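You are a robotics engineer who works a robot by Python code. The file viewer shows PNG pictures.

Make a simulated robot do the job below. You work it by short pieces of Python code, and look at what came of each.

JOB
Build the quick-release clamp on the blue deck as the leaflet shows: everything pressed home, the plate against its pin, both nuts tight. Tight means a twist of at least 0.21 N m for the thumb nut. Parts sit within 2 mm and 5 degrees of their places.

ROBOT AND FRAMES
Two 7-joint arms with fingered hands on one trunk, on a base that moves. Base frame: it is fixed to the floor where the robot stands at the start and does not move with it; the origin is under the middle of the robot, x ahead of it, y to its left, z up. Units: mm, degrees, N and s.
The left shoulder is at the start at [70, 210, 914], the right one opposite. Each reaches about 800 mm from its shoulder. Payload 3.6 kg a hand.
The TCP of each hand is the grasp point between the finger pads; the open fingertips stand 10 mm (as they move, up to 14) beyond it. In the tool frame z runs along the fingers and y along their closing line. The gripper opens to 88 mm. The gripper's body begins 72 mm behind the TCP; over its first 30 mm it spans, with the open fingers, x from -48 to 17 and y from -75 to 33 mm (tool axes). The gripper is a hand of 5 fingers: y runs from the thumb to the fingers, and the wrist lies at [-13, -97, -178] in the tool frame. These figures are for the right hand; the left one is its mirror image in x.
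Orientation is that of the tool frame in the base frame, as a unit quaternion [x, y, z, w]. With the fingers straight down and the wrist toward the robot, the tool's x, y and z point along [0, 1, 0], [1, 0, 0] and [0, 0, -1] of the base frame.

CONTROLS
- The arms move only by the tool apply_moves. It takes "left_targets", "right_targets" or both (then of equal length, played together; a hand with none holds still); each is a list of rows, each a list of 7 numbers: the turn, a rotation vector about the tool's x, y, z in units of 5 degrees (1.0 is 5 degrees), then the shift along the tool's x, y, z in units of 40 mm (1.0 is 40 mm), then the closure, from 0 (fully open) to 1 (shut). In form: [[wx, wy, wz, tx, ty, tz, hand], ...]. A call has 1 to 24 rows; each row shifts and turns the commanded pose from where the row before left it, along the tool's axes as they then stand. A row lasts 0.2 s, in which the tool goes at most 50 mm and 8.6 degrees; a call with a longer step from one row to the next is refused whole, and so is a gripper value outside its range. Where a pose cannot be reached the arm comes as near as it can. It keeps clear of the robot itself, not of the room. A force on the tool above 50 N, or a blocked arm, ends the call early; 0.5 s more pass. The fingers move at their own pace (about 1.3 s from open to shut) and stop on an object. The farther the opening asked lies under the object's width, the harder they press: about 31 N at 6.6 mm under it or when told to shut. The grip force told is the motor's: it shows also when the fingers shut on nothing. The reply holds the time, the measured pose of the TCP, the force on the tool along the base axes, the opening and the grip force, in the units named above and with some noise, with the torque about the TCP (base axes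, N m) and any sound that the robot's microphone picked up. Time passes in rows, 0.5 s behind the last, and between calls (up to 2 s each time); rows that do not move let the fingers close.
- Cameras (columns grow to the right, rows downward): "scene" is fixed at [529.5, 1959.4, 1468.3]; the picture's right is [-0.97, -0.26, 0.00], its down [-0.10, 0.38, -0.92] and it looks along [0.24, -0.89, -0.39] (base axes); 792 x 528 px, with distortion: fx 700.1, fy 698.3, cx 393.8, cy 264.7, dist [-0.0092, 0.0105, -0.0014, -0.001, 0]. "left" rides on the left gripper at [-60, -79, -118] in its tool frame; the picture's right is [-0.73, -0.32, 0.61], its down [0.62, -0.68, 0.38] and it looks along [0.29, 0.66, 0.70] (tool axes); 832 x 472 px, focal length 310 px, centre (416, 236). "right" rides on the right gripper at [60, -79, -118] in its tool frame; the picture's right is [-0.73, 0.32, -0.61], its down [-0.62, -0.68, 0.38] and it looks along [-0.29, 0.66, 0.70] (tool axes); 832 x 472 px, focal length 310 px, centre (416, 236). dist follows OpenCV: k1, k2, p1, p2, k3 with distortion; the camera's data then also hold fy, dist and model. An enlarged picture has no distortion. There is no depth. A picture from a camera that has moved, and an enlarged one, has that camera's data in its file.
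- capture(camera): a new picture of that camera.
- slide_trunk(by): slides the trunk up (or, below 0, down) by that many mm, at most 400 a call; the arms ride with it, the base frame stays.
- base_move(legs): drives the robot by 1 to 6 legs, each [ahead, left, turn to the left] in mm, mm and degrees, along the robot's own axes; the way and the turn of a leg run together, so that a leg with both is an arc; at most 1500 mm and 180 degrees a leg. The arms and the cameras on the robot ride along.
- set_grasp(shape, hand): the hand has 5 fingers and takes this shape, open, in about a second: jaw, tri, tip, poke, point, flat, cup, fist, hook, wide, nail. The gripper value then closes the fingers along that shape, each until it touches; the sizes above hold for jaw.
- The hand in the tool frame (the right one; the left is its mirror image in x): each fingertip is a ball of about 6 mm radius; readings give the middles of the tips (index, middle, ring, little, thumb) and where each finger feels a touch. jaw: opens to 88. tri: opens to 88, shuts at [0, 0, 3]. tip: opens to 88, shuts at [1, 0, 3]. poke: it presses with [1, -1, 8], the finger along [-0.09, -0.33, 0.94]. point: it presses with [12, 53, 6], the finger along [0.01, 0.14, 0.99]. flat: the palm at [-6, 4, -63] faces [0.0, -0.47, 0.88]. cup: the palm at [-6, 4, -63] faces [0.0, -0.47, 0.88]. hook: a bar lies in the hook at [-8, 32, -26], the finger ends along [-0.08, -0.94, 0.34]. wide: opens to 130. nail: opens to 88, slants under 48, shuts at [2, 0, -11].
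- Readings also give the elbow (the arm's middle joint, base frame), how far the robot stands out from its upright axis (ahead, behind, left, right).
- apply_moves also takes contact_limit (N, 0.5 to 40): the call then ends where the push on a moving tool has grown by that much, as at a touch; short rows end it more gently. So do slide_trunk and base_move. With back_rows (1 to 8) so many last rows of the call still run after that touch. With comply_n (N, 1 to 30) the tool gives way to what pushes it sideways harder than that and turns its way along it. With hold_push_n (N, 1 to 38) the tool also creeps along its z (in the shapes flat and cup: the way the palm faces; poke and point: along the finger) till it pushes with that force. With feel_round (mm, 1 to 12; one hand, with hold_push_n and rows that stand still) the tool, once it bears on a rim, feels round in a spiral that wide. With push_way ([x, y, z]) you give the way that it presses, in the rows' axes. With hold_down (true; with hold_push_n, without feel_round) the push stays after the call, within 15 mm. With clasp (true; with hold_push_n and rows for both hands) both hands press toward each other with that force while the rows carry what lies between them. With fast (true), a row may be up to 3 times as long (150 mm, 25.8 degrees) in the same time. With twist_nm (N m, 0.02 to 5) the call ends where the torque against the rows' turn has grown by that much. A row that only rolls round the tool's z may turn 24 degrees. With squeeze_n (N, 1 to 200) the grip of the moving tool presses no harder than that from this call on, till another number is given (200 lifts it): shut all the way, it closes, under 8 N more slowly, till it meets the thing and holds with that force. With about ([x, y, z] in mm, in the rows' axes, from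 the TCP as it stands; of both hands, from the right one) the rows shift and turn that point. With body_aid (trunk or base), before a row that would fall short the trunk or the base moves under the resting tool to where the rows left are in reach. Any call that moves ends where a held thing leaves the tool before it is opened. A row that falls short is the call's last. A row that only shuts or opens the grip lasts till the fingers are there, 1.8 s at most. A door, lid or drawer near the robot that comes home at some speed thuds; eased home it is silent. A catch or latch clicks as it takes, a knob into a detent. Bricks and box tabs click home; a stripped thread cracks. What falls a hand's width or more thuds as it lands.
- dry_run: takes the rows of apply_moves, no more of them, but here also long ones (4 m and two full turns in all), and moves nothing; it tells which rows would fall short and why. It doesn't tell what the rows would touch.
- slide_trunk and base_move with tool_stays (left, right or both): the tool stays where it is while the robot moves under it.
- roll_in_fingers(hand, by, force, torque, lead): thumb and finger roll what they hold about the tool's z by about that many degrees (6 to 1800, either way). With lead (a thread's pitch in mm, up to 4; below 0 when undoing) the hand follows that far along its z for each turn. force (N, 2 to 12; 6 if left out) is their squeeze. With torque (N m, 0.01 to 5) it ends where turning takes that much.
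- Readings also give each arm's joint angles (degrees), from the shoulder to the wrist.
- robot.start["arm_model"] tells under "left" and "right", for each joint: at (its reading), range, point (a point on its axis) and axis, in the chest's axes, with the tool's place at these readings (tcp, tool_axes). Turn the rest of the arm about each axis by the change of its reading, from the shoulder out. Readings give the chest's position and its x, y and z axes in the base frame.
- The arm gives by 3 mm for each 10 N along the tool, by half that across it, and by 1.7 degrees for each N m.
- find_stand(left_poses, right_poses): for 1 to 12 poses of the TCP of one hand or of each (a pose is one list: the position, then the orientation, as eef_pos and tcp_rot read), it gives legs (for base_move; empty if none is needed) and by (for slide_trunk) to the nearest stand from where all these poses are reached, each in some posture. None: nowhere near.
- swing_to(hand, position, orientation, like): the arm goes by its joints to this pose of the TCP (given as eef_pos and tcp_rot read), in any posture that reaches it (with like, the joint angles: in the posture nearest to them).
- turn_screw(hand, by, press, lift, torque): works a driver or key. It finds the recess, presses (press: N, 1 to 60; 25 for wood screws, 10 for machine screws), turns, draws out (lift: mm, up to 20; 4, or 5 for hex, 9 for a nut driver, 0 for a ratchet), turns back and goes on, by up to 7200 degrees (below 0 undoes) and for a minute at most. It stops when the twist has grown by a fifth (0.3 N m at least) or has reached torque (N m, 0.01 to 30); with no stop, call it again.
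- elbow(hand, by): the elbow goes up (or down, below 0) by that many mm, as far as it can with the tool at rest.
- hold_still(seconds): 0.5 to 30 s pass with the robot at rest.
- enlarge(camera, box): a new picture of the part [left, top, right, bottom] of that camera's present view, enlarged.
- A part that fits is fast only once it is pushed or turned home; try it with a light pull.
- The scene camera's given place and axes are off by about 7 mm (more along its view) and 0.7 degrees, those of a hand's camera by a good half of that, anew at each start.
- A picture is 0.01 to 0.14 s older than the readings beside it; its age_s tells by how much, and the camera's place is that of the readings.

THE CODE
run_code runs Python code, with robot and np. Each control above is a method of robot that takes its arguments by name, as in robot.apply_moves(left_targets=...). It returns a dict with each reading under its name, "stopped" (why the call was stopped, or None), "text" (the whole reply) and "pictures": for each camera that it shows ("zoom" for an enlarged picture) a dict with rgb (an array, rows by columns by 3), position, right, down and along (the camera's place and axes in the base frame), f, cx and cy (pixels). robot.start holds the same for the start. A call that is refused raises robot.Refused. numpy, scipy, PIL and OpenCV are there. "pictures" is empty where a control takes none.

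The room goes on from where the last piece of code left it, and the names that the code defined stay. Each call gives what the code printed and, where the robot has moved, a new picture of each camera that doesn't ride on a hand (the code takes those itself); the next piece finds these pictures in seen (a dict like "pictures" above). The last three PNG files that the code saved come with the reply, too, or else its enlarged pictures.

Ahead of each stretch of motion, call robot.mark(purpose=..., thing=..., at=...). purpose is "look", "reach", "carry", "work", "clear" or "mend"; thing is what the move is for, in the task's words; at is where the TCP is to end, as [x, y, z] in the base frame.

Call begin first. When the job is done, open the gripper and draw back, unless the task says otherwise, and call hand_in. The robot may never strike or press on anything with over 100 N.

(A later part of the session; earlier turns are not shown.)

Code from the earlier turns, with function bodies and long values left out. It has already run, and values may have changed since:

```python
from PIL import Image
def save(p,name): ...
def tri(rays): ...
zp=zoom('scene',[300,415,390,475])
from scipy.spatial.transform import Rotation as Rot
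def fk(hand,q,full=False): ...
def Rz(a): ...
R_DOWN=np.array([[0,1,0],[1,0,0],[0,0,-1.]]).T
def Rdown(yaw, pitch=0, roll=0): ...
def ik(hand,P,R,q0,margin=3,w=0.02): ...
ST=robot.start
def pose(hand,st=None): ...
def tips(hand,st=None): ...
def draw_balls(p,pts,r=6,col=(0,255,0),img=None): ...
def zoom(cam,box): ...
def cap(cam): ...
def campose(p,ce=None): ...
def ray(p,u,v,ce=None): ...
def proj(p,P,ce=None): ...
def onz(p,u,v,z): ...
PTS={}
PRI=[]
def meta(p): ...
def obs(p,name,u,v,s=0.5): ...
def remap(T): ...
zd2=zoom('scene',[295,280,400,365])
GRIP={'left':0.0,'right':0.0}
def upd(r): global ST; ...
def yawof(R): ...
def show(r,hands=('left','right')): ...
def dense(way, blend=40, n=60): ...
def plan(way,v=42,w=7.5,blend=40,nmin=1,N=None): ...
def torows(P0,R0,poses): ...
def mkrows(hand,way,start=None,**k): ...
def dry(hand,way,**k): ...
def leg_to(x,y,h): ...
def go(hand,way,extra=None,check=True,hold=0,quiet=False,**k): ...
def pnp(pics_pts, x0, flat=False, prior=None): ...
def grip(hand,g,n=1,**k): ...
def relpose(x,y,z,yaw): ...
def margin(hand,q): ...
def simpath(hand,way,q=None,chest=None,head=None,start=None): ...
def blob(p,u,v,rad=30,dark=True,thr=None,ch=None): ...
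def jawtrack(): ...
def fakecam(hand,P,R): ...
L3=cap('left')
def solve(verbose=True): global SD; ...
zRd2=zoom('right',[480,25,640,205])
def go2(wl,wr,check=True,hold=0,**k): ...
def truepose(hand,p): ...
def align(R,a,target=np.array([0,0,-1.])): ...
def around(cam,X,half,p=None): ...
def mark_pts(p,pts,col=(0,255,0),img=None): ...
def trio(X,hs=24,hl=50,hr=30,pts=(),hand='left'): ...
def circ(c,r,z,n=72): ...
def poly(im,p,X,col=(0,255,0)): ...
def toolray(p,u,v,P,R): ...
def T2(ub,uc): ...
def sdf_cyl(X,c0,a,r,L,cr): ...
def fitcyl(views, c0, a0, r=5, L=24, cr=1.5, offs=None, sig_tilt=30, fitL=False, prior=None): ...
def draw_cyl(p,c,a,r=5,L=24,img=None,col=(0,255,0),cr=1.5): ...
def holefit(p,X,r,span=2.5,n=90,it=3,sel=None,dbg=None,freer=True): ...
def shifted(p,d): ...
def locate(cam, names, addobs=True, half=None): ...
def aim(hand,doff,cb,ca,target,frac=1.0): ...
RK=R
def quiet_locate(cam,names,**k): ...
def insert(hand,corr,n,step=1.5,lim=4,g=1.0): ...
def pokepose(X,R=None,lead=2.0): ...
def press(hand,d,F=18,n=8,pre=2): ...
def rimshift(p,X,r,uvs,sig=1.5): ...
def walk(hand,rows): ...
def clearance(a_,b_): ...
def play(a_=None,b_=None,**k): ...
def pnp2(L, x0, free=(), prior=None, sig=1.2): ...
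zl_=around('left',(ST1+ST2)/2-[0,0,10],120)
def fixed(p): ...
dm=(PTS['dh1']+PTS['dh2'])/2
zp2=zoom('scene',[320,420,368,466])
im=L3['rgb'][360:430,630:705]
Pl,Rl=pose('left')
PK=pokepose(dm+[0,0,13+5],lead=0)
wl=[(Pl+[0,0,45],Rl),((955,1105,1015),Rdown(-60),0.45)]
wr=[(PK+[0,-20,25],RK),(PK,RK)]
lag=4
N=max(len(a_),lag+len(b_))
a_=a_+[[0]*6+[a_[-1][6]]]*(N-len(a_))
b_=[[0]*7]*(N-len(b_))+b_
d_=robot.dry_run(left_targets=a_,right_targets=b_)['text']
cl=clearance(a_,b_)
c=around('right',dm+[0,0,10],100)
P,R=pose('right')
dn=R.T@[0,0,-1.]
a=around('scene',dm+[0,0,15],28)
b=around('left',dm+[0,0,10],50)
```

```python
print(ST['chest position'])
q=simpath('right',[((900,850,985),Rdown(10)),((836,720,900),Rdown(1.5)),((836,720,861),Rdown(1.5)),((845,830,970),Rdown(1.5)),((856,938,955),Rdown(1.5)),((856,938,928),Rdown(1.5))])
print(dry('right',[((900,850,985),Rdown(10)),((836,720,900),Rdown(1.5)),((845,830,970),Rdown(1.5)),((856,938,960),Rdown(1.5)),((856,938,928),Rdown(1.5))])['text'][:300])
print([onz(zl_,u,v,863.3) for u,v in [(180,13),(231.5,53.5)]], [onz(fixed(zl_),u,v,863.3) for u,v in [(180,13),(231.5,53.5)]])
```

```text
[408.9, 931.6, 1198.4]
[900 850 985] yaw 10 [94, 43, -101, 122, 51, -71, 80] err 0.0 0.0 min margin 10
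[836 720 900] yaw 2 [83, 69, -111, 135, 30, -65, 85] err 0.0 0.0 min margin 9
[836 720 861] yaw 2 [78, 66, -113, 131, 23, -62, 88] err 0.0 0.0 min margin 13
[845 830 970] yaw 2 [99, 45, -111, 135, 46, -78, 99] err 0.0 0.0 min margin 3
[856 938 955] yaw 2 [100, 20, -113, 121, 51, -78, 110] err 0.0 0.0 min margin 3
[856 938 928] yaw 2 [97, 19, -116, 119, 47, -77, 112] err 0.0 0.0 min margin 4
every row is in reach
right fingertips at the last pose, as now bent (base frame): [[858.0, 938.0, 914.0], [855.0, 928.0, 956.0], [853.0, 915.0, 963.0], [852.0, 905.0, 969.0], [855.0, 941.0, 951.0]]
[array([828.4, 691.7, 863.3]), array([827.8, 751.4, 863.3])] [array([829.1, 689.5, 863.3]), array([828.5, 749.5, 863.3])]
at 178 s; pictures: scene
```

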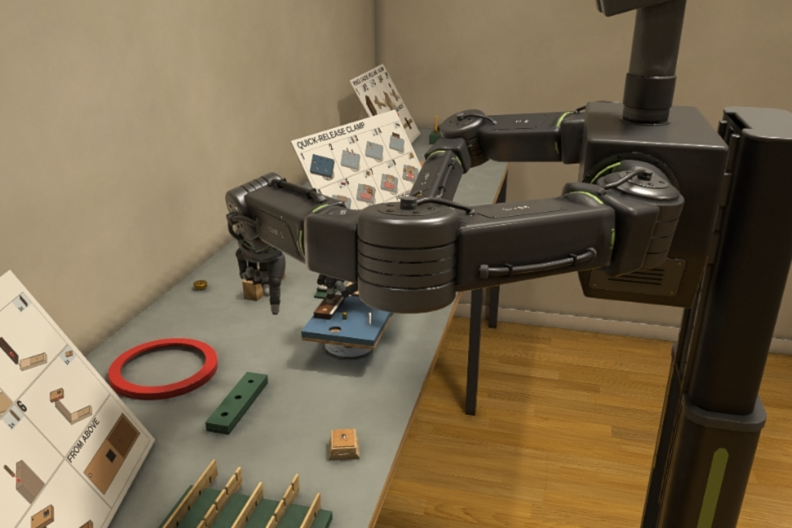

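```python
P,R=pose('right'); RJ=Rdown(0.6); JG=np.array([834.8,719.6,861.5])
robot.mark(purpose='reach',thing='red jaw',at=JG.tolist())
r=go('right',[(P+[0,0,30],R),((860,780,965),Rdown(8,pitch=-5)),(JG+[0,0,38],RJ)],start=(P-[0,0,8.4],R),v=32,blend=[20,50])
r=upd(robot.set_grasp(shape='tri',hand='right')); GRIP['right']=0; print(r['right_fingertips'])
a=around('scene',dm+[0,0,8],22); b=around('left',dm+[0,0,8],55); c=around('right',JG,125); save(a,'a.png'); save(b,'b.png'); save(c,'c.png')
```

```text
t 181.1 stopped: None
  right [835.  717.3 898.5] yaw 0.48 z [-0.017, -0.009, -1.0] F [-0.2, -0.2, 0.3] T [-0.02, 0.0, 0.0] gap 0.0 gf 0.2 q [86, 68, -113, 136, 31, -66, 86]
    right joints allow a turn about the tool's z of : [80.0, -50.0]
[[6.4, 46.4, 3.2], [-6.9, 46.1, 4.2], [-21.4, -5.5, -46.3], [-30.9, -7.4, -52.0], [0.1, -47.4, 2.5]]
at 183 s; pictures: scene, a.png, b.png, c.png
```

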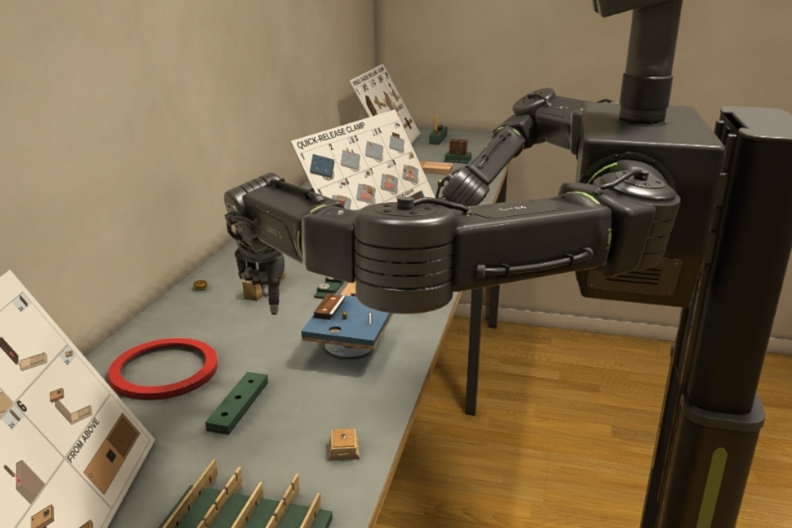

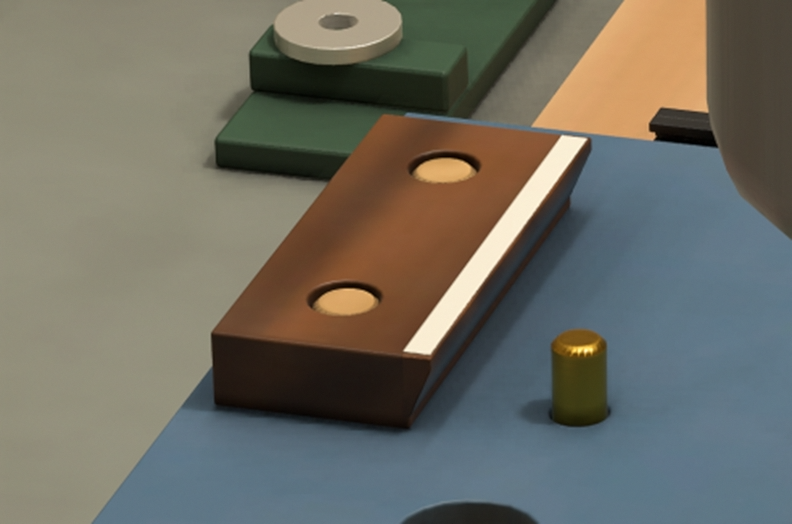

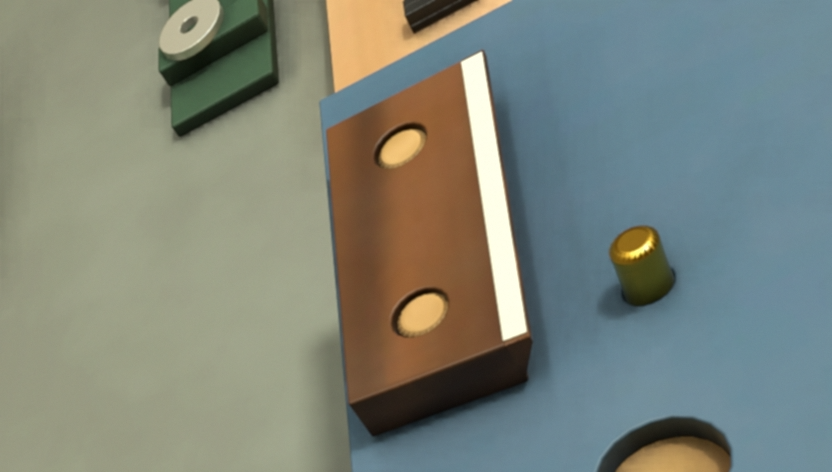

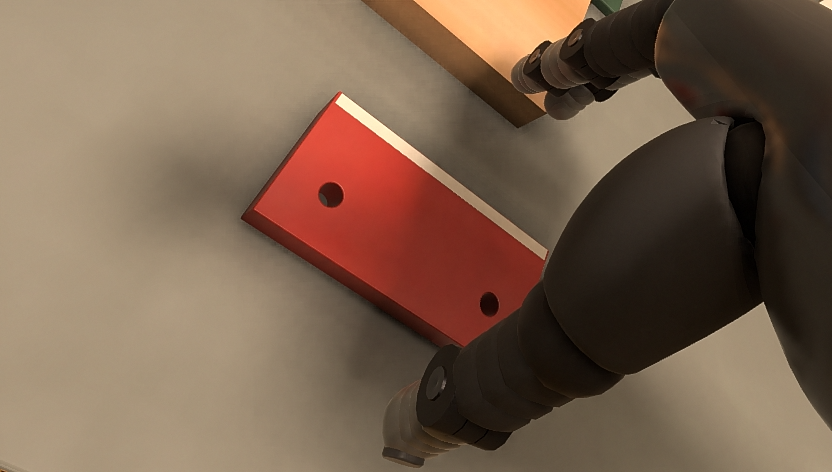

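```python
print('fence bottom corners',onz(a,214,403,918.7),onz(a,409,428,918.7),'expected y',dm[1]+36.7+.35,dm[1]+36.7-.35)
print('fence top holes',tri([ray(a,345,298),ray(b,420,312)]),tri([ray(a,444,166),ray(b,401,146)]))
t,Rj,sh=pnp2([(c,(0,30,0),330.5,194.5),(c,(0,-30,0),489.5,304),(c,(28.3,44.7,0),339,91.5),(c,(-14.6,44.7,0),252,207)],[829,720,863,0,0,0],prior=lambda t,R:np.r_[R[:2,2]*1000,(t[2]-863.2)/1.2])
jy=np.degrees(np.arctan2(Rj[1,0],Rj[0,0])); RJ=Rdown(jy); JG=t+Rj@[5.9,0,0]; JG[2]=t[2]-1.3; print(JG)
r=go('right',[(JG+[0,0,18],RJ,0.33),(JG,RJ,0.36)],v=13,blend=8)
r=play(None,[[0,0,0,0,0,0,0.42]]*3+[[0,0,0,0,0,0,1.0]]*3,hold_push_n=1.5,squeeze_n=8); print(r['right_fingertips'])
c=around('right',JG,125); save(c,'c.png')
```

```text
fence bottom corners [945.5 976.1 918.7] [916.1 975.6 918.7] expected y 976.9490258078669 976.2490258078668
fence top holes (array([929.9, 963.2, 931.3]), [0.10722116622848664, 0.10722116622865992]) (array([930.4, 921. , 932.3]), [0.028657612746959816, 0.028657612746809363])
t [829.74, 718.3, 862.66] yaw,pitch,roll [0.71, 0.0, -0.01] sd [0.27, 0.2, 0.56, 0.06, 0.06, 0.23] shift [] res [0.1, 0.1, 0.5, 0.4]
[835.6 718.4 861.4]
t 186.1 stopped: None
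  right [836.5 717.4 861.2] yaw 0.49 z [-0.003, -0.006, -1.0] F [0.4, 0.6, -0.6] T [0.04, 0.02, 0.02] gap 55.6 gf 0.0 q [82, 66, -117, 132, 23, -63, 91]
    right joints allow a turn about the tool's z of : [20.0, -50.0]
t 189.0 stopped: None
  right [837.4 718.9 858.6] yaw 0.49 z [0.0, -0.006, -1.0] F [0.7, -0.4, 2.0] T [-0.01, -0.01, -0.03] gap 37.4 gf 7.6 q [81, 66, -117, 132, 22, -63, 91]
    left_mean force : [-0.02, 0.1, 0.01]
    right_mean force : [0.2, -0.01, 0.86]
    right_touch : [[7.1, 19.9, 2.2], [-8.0, 19.8, 3.1], None, None, [0.3, -21.8, 1.7]]
    right joints allow a turn about the tool's z of : [20.0, -50.0]
[[7.2, 22.9, 2.8], [-6.0, 22.9, 2.1], [-20.7, -4.0, -54.3], [-31.3, -5.4, -59.0], [0.2, -27.0, 2.2]]
at 189 s; pictures: scene, c.png
```

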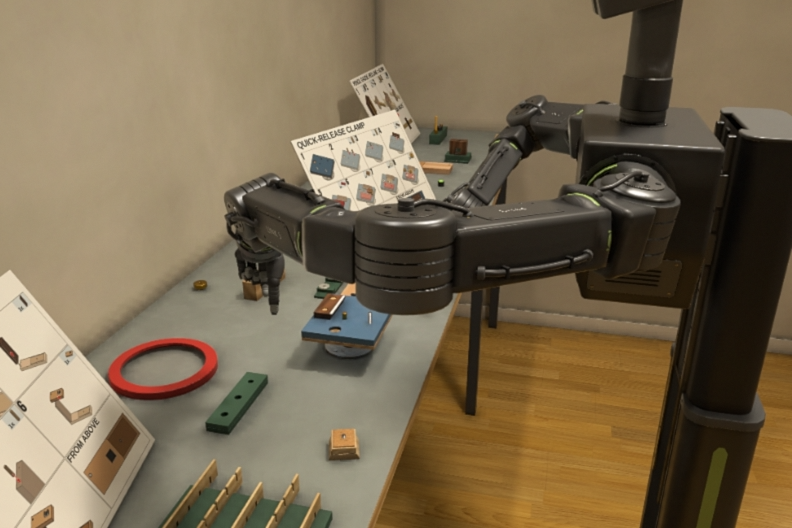

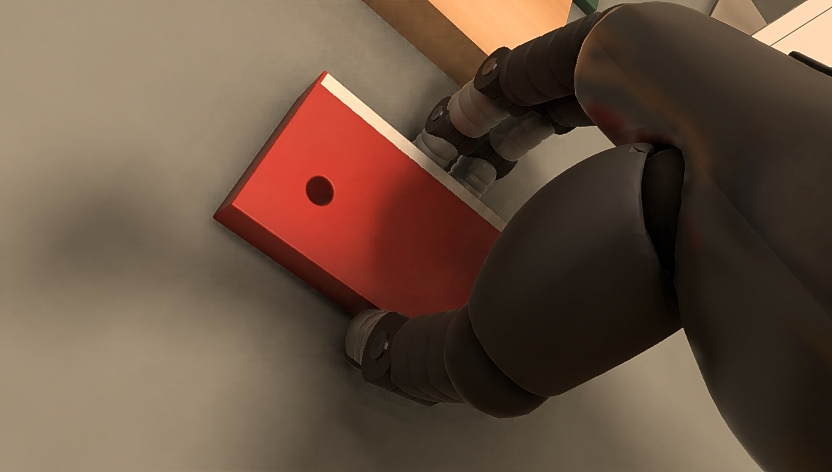

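```python
P,R=pose('right')
t,Rj,sh=pnp2([(c,(0,30,0),319.5,190),(c,(28.3,44.7,0),325,70),(c,(-14.6,44.7,0),229,203),(c,(-14.6,44.7,-11.5),213,217)],[829,720,863,0,0,0],prior=lambda t,R:np.r_[R[:2,2]*300,(t[2]-863.0)/.7])
tj=R.T@(t-P); Rjt=R.T@Rj; print(tj)
sm=(PTS['st1top']+PTS['st2top'])/2; sy=PTS['st1top']-PTS['st2top']; SYAW=np.degrees(np.arctan2(sy[1],sy[0]))-90; print(SYAW)
RT=Rz(SYAW)@Rjt.T; PT=sm+[0,0,4+11.7]-RT@tj; print(PT)
robot.mark(purpose='carry',thing='red jaw',at=(PT-[0,0,24]).round(1).tolist())
r=play(None,[[0,0,0,0,0,-4/40,1.0],[0,0,0,0,0,-9/40,1.0]])
if not r['stopped']:
    P,R=pose('right')
    r=go('right',[(P+[4,25,88],R),(PT+[0,-10,13],RT),(PT,RT)],v=26,blend=[55,10])
X=sm+[0,0,5]
a=around('scene',X,28); b=around('left',X,75); c=around('right',X,130); save(a,'a.png'); save(b,'b.png'); save(c,'c.png')
```

```text
t [828.45, 716.85, 863.39] yaw,pitch,roll [-0.07, -0.05, -0.02] sd [0.49, 0.18, 0.61, 0.19, 0.2, 0.4] shift [] res [0.0, 0.1, 0.5, 0.2]
[-2.  -9.  -4.8]
1.386357200736441
[858.2 940.  950.3]
t 189.9 stopped: None
  right [835.3 717.9 872.3] yaw 0.49 z [0.0, -0.006, -1.0] F [0.9, -0.5, 0.0] T [0.01, 0.0, -0.03] gap 37.1 gf 7.6 q [83, 67, -116, 133, 24, -64, 90]
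    right_touch : [[6.8, 19.9, 2.4], [-6.9, 19.5, 2.3], None, None, [0.6, -22.2, 1.8]]
    right joints allow a turn about the tool's z of : [20.0, -50.0]
t 193.1 stopped: None
  right [857.6 942.1 952.1] yaw 1.95 z [-0.003, 0.003, -1.0] F [0.4, -1.1, 0.2] T [-0.02, 0.01, -0.01] gap 37.1 gf 7.8 q [109, 16, -121, 121, 54, -70, 116]
    right_touch : [[7.4, 20.2, 2.0], [-7.1, 19.4, 1.9], None, None, [0.6, -23.1, 2.0]]
    right joints allow a turn about the tool's z of : [100.0, -60.0]
at 193 s; pictures: scene, a.png, b.png, c.png
```

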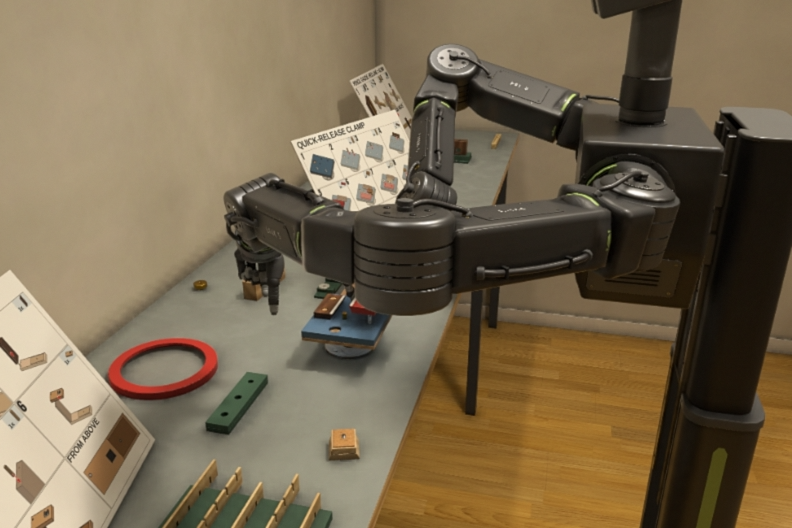

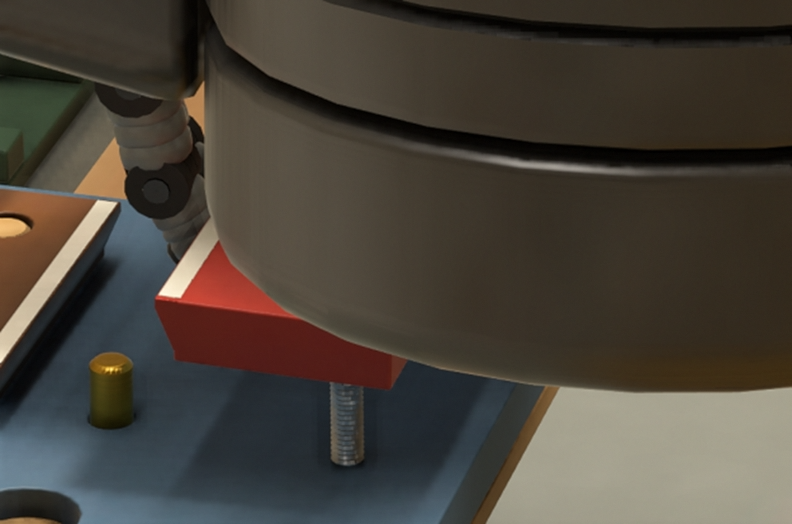

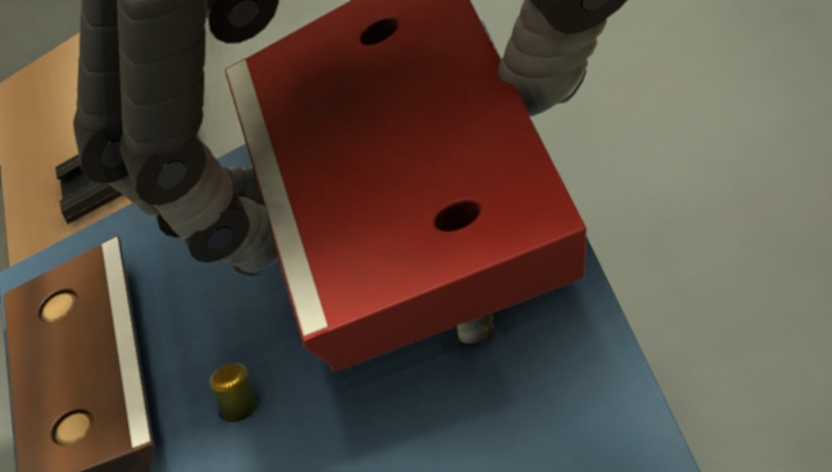

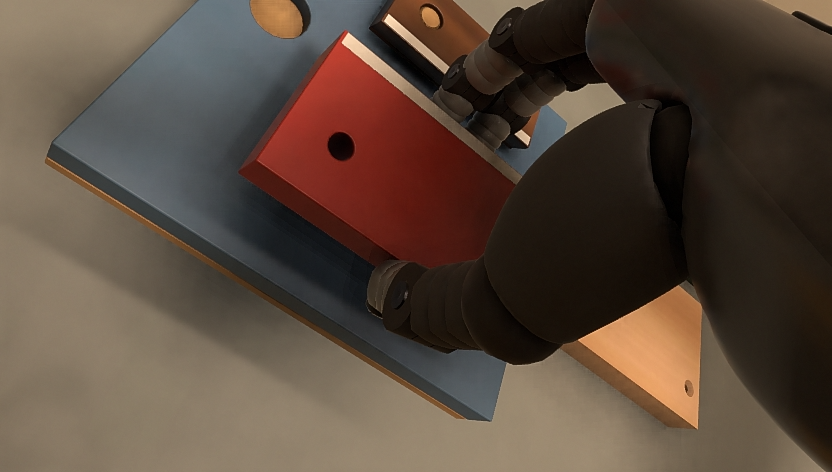

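```python
dL=locate('left',['bh']); dR=locate('right',['bh'])
for p,n,u,v in [(b,'pintop',229,374.5),(b,'d1top',71.5,428),(b,'d2top',59,307),(c,'d1top',431.5,16),(c,'dFR',493,421),(c,'dNR',51,143),(zd2,'dNR',557,371)]: obs(p,n,u,v,.25)
PRI.append(lambda pt:np.r_[(pt['d1top']-pt['dh1']-[0,0,11.8])/.4,(pt['d2top']-pt['dh2']-[0,0,11.8])/.4])
PTS['d1top']=PTS['dh1']+[0,0,11.8];PTS['d2top']=PTS['dh2']+[0,0,11.8]
solve(['st1top','st2top','pintop','d1top','d2top','dNR'])
bb=fixed(b);cc=fixed(c); TH=11.7
L=[(bb,(0,30,0),457.5,215.5),(bb,(0,-30,0),379,31.5),(bb,(28.3,44.7,0),303,339),(bb,(-14.6,44.7,0),586,229),(bb,(-14.6,44.7,-TH),584,277),(bb,(28.3,-44.7,0),224,70),
   (cc,(0,30,0),341.5,146),(cc,(28.3,44.7,0),345,31),(cc,(-14.6,44.7,0),256,161),(cc,(-14.6,44.7,-TH),240,172),(a,(28.3,44.7,0),155,297),(a,(-14.6,44.7,-TH),391,389)]
t,Rj,sh=pnp2(L,[849,938,955,0,0,1])
for s_,n in ((30,'st1top'),(-30,'st2top')): print(n,t+Rj@[0,s_,-TH]-PTS[n])
print(tri([ray(bb,457.5,215.5),ray(cc,341.5,146)]),t+Rj@[0,30,0])
Image.fromarray(mark_pts(bb,[t+Rj@np.array(m[1]) for m in L])).save('b.png')
```

```text
bh [-2.14, -0.79] r 10.29 q 1.00
  offset [2.16, 0.65, -0.19] cost 1.1
   bh [-0.4, -0.37] r 10.18 q 1.00
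  offset [0.24, 0.35, 0.18] cost 0.0
scene [-0.45, -0.63, -0.47, -2.27, -8.34, 6.47] sd [0.05, 0.05, 0.07, 1.43, 1.33, 1.69]
left [-0.37, 0.46, 0.13, -1.29, 3.09, 8.34] sd [0.1, 0.1, 0.08, 0.47, 0.46, 0.68]
right [-0.27, 0.09, 0.17, 1.35, -5.28, 2.28] sd [0.1, 0.09, 0.08, 0.44, 0.49, 0.63]
d1top [930.6 961.9 930.6] sd [0.5 0.4 0.6] res [0.1, 0.1]
d2top [931.3 918.  930.4] sd [0.5 0.6 0.6] res [0.1]
dNR [ 825.2 1020.8  918.7] sd [0.5 0.5 0.6] res [0.0, 0.0]
pintop [893.9 964.2 930.6] sd [0.4 0.4 0.5] res [0.2, 0.1, 0.1, 0.2]
st1top [848.4 967.5 939.5] sd [0.4 0.4 0.5] res [0.1, 0.1, 0.1]
st2top [849.8 907.9 939.4] sd [0.4 0.5 0.5] res [0.1, 0.2, 0.1, 0.1, 0.0]
fixed res [0.3, 0.4, 0.3, 0.5, 0.6, 0.3, 0.6, 1.1, 0.2, 0.4, 0.6, 1.1, 0.3, 0.7, 0.4]
nuis [('r', [-0.3, 0.6, -0.3]), ('r', [0.1, -0.1, -0.2]), ('r', [0.7, 0.4, 0.7]), ('r', [-0.1, 0.3, 0.3]), ('r', [-1.1, 0.3, -0.3]), ('r', [0.6, -0.7, -0.9]), ('r', [0.5, -0.9, -0.8]), ('r', [-0.2, 0.1, 0.4]), ('r', [0.0, 0.2, -0.3]), ('r', [0.1, 0.0, 1.0]), ('r', [-0.5, 0.6, -0.0]), ('r', [0.9, 0.2, 0.3])]
t [850.71, 941.23, 955.78] yaw,pitch,roll [2.08, -1.32, 0.17] sd [0.08, 0.11, 0.15, 0.16, 0.32, 0.12] shift [] res [0.2, 0.1, 0.3, 0.2, 0.1, 0.1, 0.2, 0.4, 0.1, 0.5, 0.1, 0.1]
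st1top [1.5 3.7 4.7]
st2top [2.2 3.4 4.6]
(array([849.7, 971.4, 956.1]), [0.02588378920999233, 0.025883789210110347]) [849.6 971.2 955.9]
at 193 s; pictures: b.png
```

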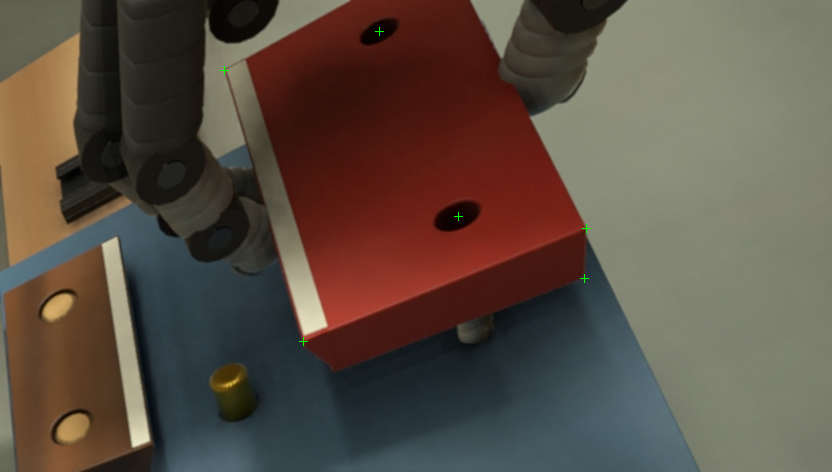

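```python
P,R=pose('right'); sm=(PTS['st1top']+PTS['st2top'])/2
M=Rz(SYAW)@Rj.T; t2=sm+[0,0,1.5+TH]
P2=t2+M@(P-t); R2_=M@R
r=go('right',[(P2,R2_)],N=3,check=False)
a=around('scene',X,28); b=around('left',X,75); c=around('right',X,130)
Lp=[t2+Rz(SYAW)@np.array(m[1]) for m in L]
dL=locate('left',['bh']); dR=locate('right',['bh'])
Image.fromarray(mark_pts(a,Lp)).save('a.png');Image.fromarray(mark_pts(shifted(b,dL),Lp+[PTS['pintop'],PTS['d1top'],PTS['d2top']])).save('b.png');Image.fromarray(mark_pts(shifted(c,dR),Lp+[PTS['dNR'],PTS['dFR']])).save('c.png')
```

```text
t 194.9 stopped: None
  right [856.2 936.4 949. ] yaw 1.30 z [-0.023, -0.0, -1.0] F [0.6, 0.0, -0.6] T [0.02, -0.02, 0.01] gap 37.4 gf 7.7 q [108, 16, -121, 121, 55, -70, 116]
    right_touch : [[8.2, 19.1, 1.6], [-7.8, 18.3, 0.9], None, None, [0.7, -23.1, 2.3]]
    right joints allow a turn about the tool's z of : [100.0, -60.0]
   bh [-1.94, -0.63] r 10.29 q 1.00
  offset [1.94, 0.53, -0.13] cost 0.9
   bh [-0.26, -0.8] r 10.23 q 1.00
  offset [0.16, 0.8, 0.16] cost 0.2
at 195 s; pictures: scene, a.png, b.png, c.png
```

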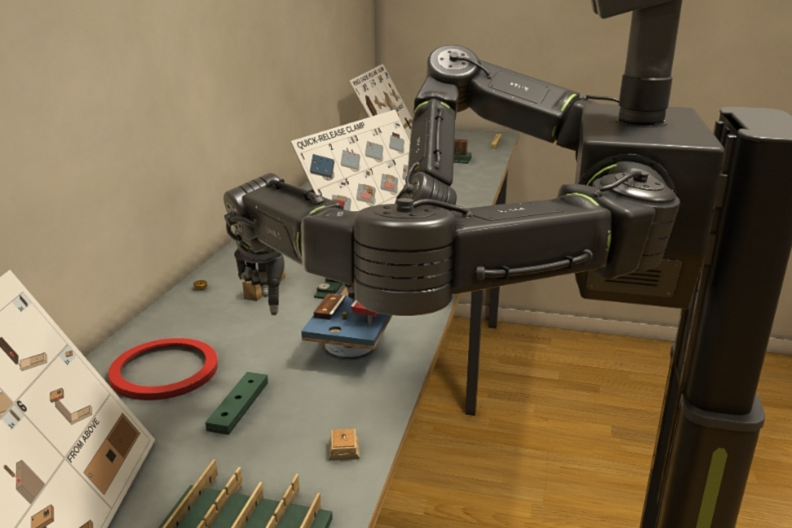

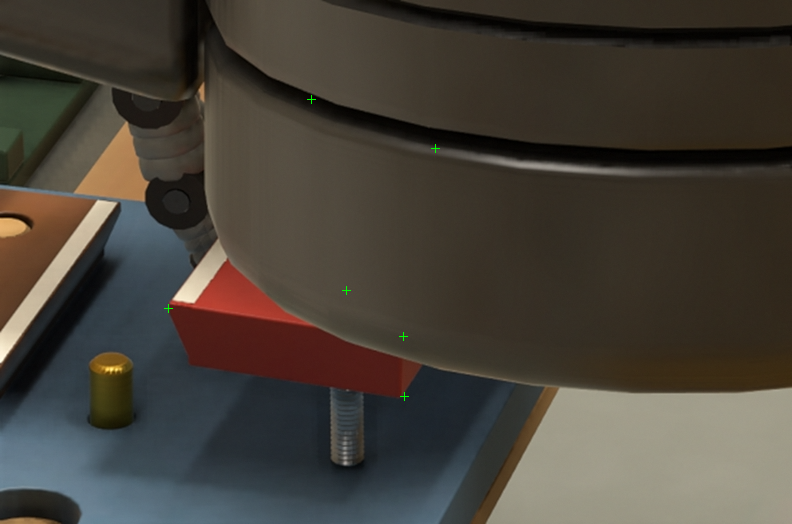

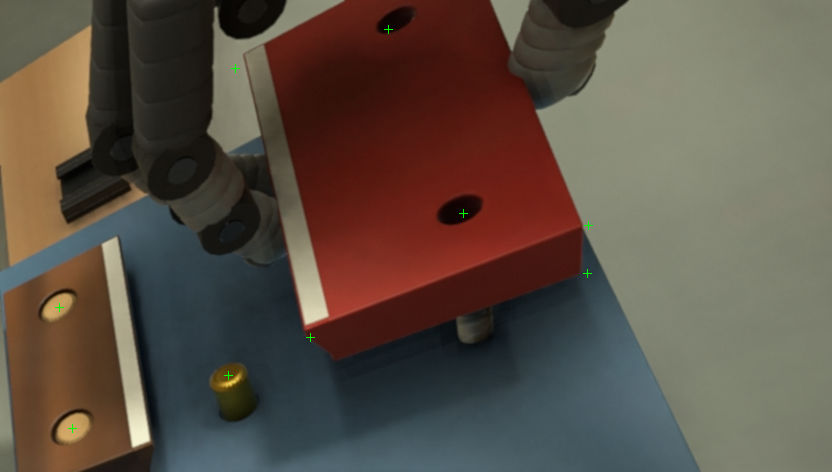

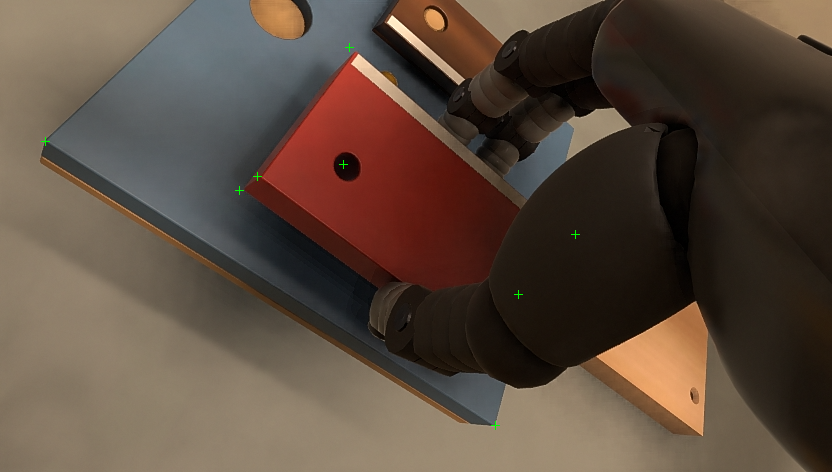

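```python
bb=shifted(b,dL);cc=shifted(c,dR)
L=[(bb,(0,30,0),460,209.5),(bb,(0,-30,0),396,20),(bb,(28.3,44.7,0),304,329),(bb,(-14.6,44.7,0),583,226),(bb,(-14.6,44.7,-TH),581,274),(bb,(28.3,-44.7,0),243,54),
   (cc,(0,30,0),347,166.5),(cc,(28.3,44.7,0),356,51),(cc,(-14.6,44.7,0),262,178),(cc,(-14.6,44.7,-TH),245,189),(a,(28.3,44.7,0),169,302),(a,(-14.6,44.7,-TH),404,397)]
t,Rj,sh=pnp2(L,[849,938,955,0,0,1])
for s_,n in ((30,'st1top'),(-30,'st2top')): print(n,t+Rj@[0,s_,-TH]-PTS[n])
P,R=pose('right'); print('in tool',R.T@(t-P-dR),Rot.from_matrix(R_DOWN@R.T@Rj).as_euler('ZYX',degrees=True))
```

```text
t [848.28, 936.35, 952.56] yaw,pitch,roll [-0.34, -1.17, -0.41] sd [0.09, 0.11, 0.15, 0.16, 0.32, 0.12] shift [] res [0.1, 0.1, 0.2, 0.1, 0.1, 0.1, 0.1, 0.1, 0.2, 0.4, 0.1, 0.5]
st1top [ 0.3 -1.3  1.2]
st2top [-1.5 -1.6  1.7]
in tool [-0.7 -8.2 -3.2] [-1.6 -2.5 -0.4]
at 195 s; pictures: none, as the robot has not moved
```

```python
M=Rz(SYAW)@Rj.T; t2=sm+[0,0,1.0+TH]
P2=t2+M@(P+dR-t)-dR; R2_=M@R
rows=mkrows('right',[(P2,R2_)],N=2); dn=R2_.T@[0,0,-1.]
rows+=[[0,0,0,*(dn*s_/40),1.0] for s_ in (1,1.5,1.5,2,2.5,3,3,3,2.5,2,1.5)]
robot.mark(purpose='carry',thing='red jaw',at=(P2-[0,0,22]).round(1).tolist())
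r=play(None,rows,contact_limit=3)
a=around('scene',X,28); b=around('left',X-[0,0,10],75); c=around('right',X-[0,0,10],130); save(a,'a.png'); save(b,'b.png'); save(c,'c.png')
```

```text
t 197.1 stopped: stopped in row 9 (right hand): the force on the tool changed by as much as was asked; the commanded pose now lies on the row's line, as far along as the tool got
  right [856.5 938.  942. ] yaw 2.92 z [-0.041, 0.003, -0.999] F [-1.5, -0.4, -0.7] T [-0.02, 0.0, -0.02] gap 34.9 gf 7.7 q [108, 16, -122, 120, 55, -68, 114]
    right_touch : [[8.2, 18.7, 2.0], [-8.2, 18.2, 1.2], None, None, [0.0, -21.7, 2.0]]
    right joints allow a turn about the tool's z of : [100.0, -60.0]
    stopped in row 9 (right hand) : the force on the tool changed by as much as was asked; the commanded pose now lies on the row's line, as far along as the tool got
at 197 s; pictures: scene, a.png, b.png, c.png
```

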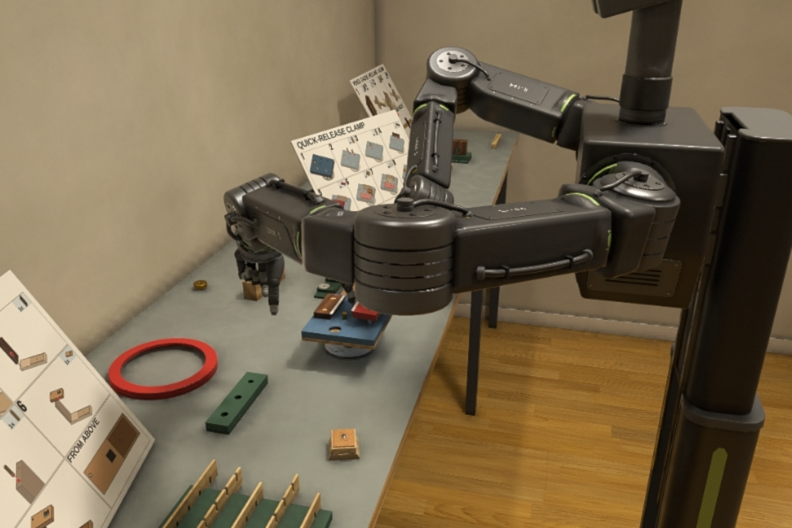

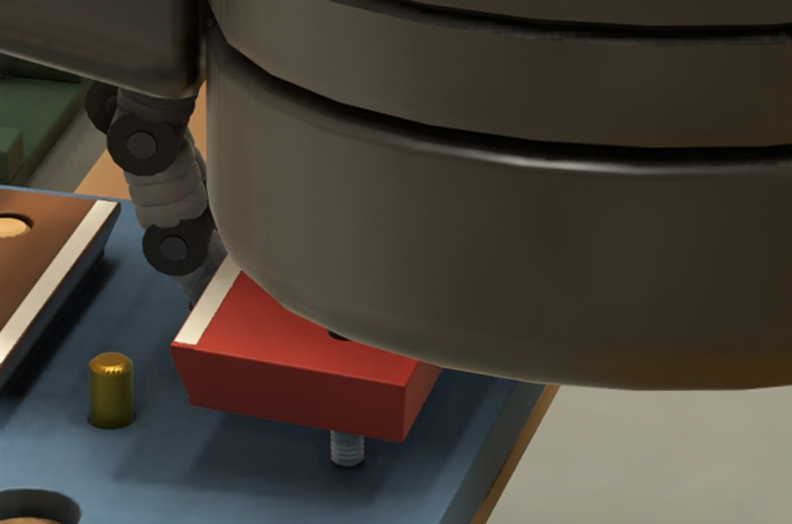

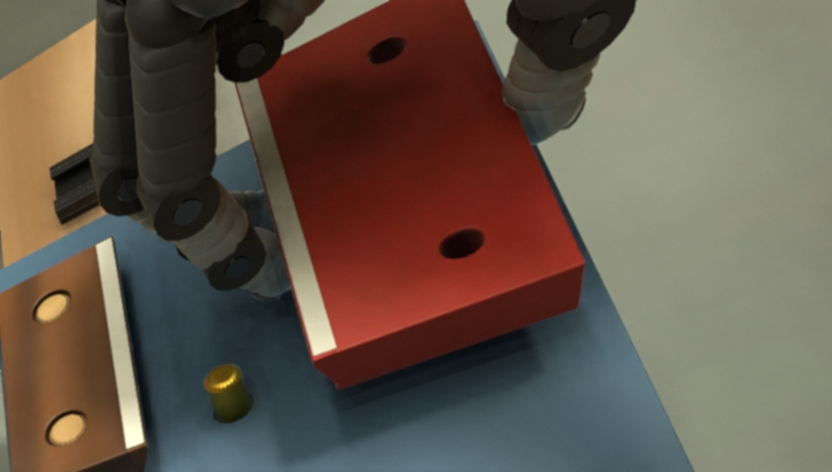

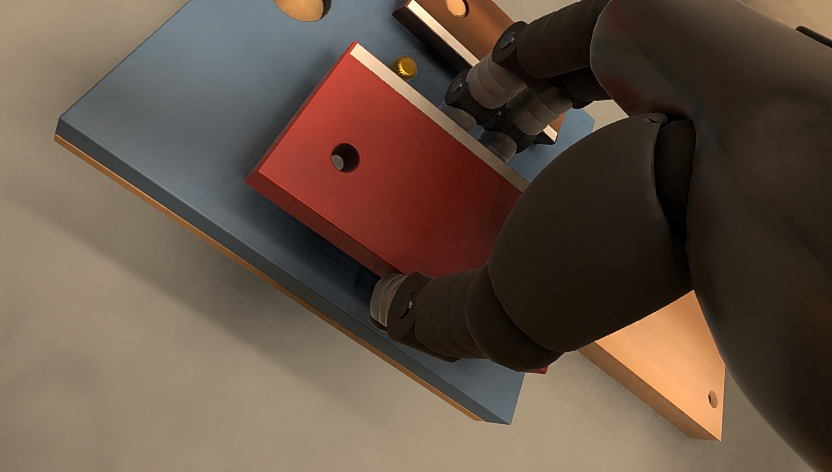

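```python
dL=locate('left',['bh']); dR=locate('right',['bh']); bb=shifted(b,dL);cc=shifted(c,dR)
L=[(bb,(0,30,0),462,243.5),(bb,(0,-30,0),387,50.5),(bb,(28.3,44.7,0),312,360),(bb,(-14.6,44.7,0),583,263),(bb,(-14.6,44.7,-TH),579,307),
   (cc,(0,30,0),345,157.5),(cc,(28.3,44.7,0),355,41),(cc,(-14.6,44.7,0),260,169),(cc,(-14.6,44.7,-TH),245,181),(a,(28.3,44.7,0),171,345),(a,(-14.6,44.7,-TH),402,442),(a,(-14.6,44.7,0),404,386)]
t,Rj,sh=pnp2(L,[849,938,945,0,0,1])
P,R=pose('right')
M=Rz(SYAW)@Rj.T; piv=t+Rj@[0,0,-TH+3.5]; t2=np.array([sm[0],sm[1],piv[2]-1])
P2=t2+M@(P+dR-piv)-dR; R2_=M@R; print(P2-P,'bottom above deck',t[2]-TH-918.7)
rows=mkrows('right',[(P2,R2_)],N=2); dn=R2_.T@[0,0,-1.]
rows+=[[0,0,0,*(dn*s_/40),1.0] for s_ in (2,2.5,2.5,2.5,2,1.5,1.5,1)]
r=play(None,rows,contact_limit=5)
a=around('scene',X,28); b=around('left',X-[0,0,10],75); c=around('right',X-[0,0,10],130); save(a,'a.png'); save(b,'b.png'); save(c,'c.png')
```

```text
bh [-1.94, -0.7] r 10.29 q 1.00
  offset [1.95, 0.59, -0.16] cost 0.9
   bh [-0.37, 0.04] r 10.17 q 1.00
  offset [0.22, -0.06, 0.17] cost 0.0
t [848.89, 937.91, 946.25] yaw,pitch,roll [1.52, -2.84, -2.51] sd [0.11, 0.12, 0.19, 0.24, 0.45, 0.16] shift [] res [0.1, 0.0, 0.4, 0.1, 0.2, 0.3, 0.1, 0.8, 0.6, 0.3, 0.3, 0.6]
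[-0.  -0.  -1.4] bottom above deck 15.853313387726416
t 199.6 stopped: stopped in row 10 (right hand): the force on the tool changed by as much as was asked; the commanded pose now lies on the row's line, as far along as the tool got
  right [857.8 937.8 929.4] yaw 2.88 z [-0.089, 0.046, -0.995] F [-1.2, -0.5, 0.9] T [-0.03, -0.01, -0.06] gap 35.0 gf 8.1 q [106, 18, -122, 119, 55, -65, 113]
    right_touch : [[8.1, 19.3, 2.3], [-8.9, 19.0, 4.6], None, None, [-0.2, -21.8, 2.1]]
    right joints allow a turn about the tool's z of : [100.0, -60.0]
    stopped in row 10 (right hand) : the force on the tool changed by as much as was asked; the commanded pose now lies on the row's line, as far along as the tool got
at 200 s; pictures: scene, a.png, b.png, c.png
```

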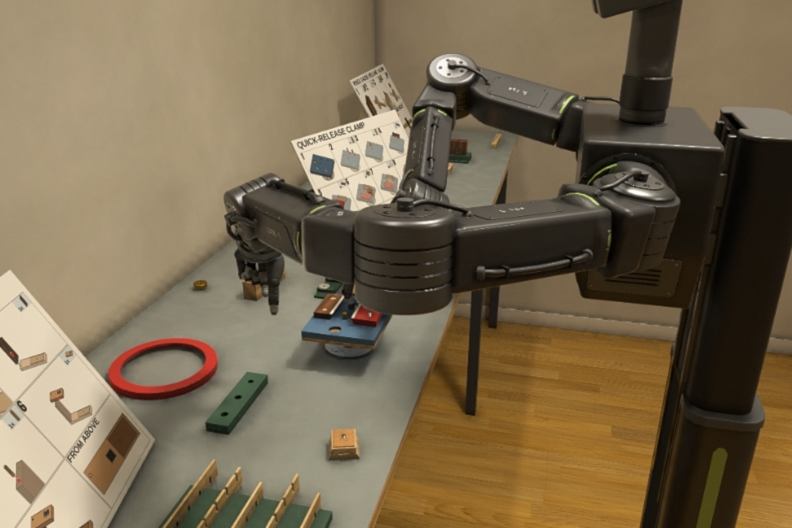

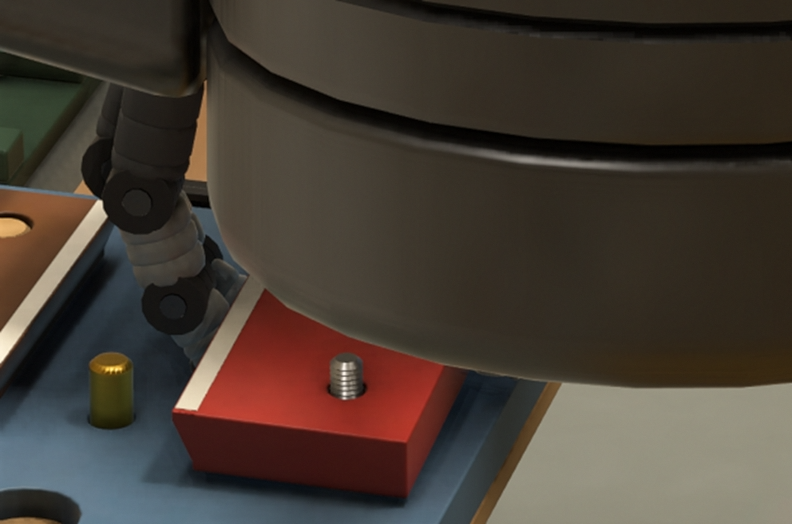

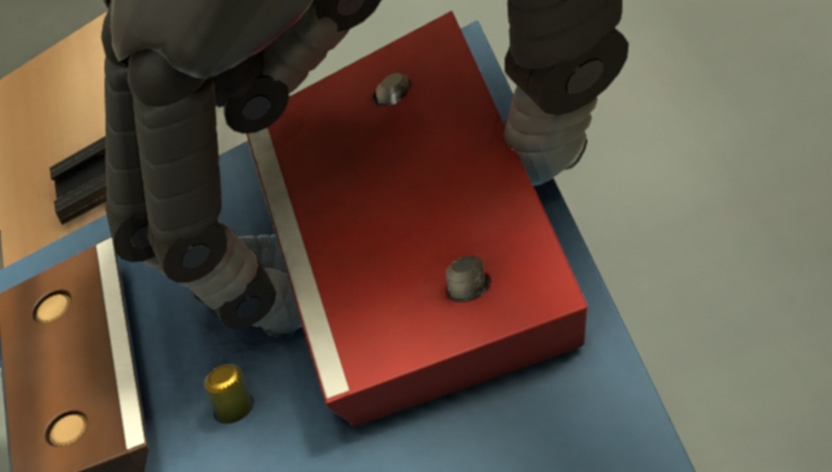

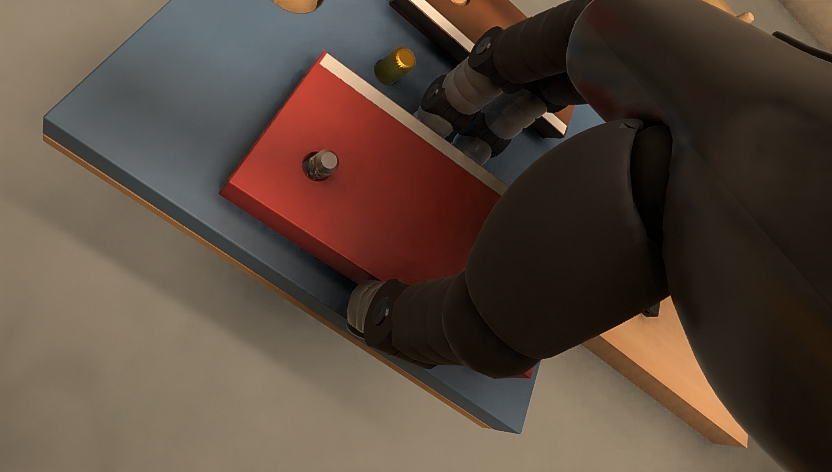

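```python
robot.mark(purpose='clear',thing='red jaw',at=[880,790,990])
r=grip('right',0.44)
a=around('scene',X,28); b=around('left',X-[0,0,10],75); c=around('right',X-[0,0,10],130); save(a,'a.png'); save(b,'b.png'); save(c,'c.png')
```

```text
t 201.3 stopped: None
  right [856.1 939.3 930.5] yaw 3.05 z [-0.089, 0.046, -0.995] F [-2.4, -0.2, 4.0] T [-0.06, -0.09, -0.05] gap 51.8 gf 0.0 q [106, 18, -122, 119, 54, -65, 114]
    left_mean force : [0.01, 0.05, -0.28]
    right_mean force : [-1.14, -0.69, 2.15]
    right_touch : [None, [-11.2, 31.1, 9.8], None, None, None]
    right joints allow a turn about the tool's z of : [100.0, -60.0]
  tips [[8.1, 31.2, 3.5], [-7.1, 31.7, 3.0], [-20.9, -5.9, -46.8], [-30.7, -7.1, -54.0], [0.1, -32.1, 2.7]]
at 201 s; pictures: scene, a.png, b.png, c.png
```

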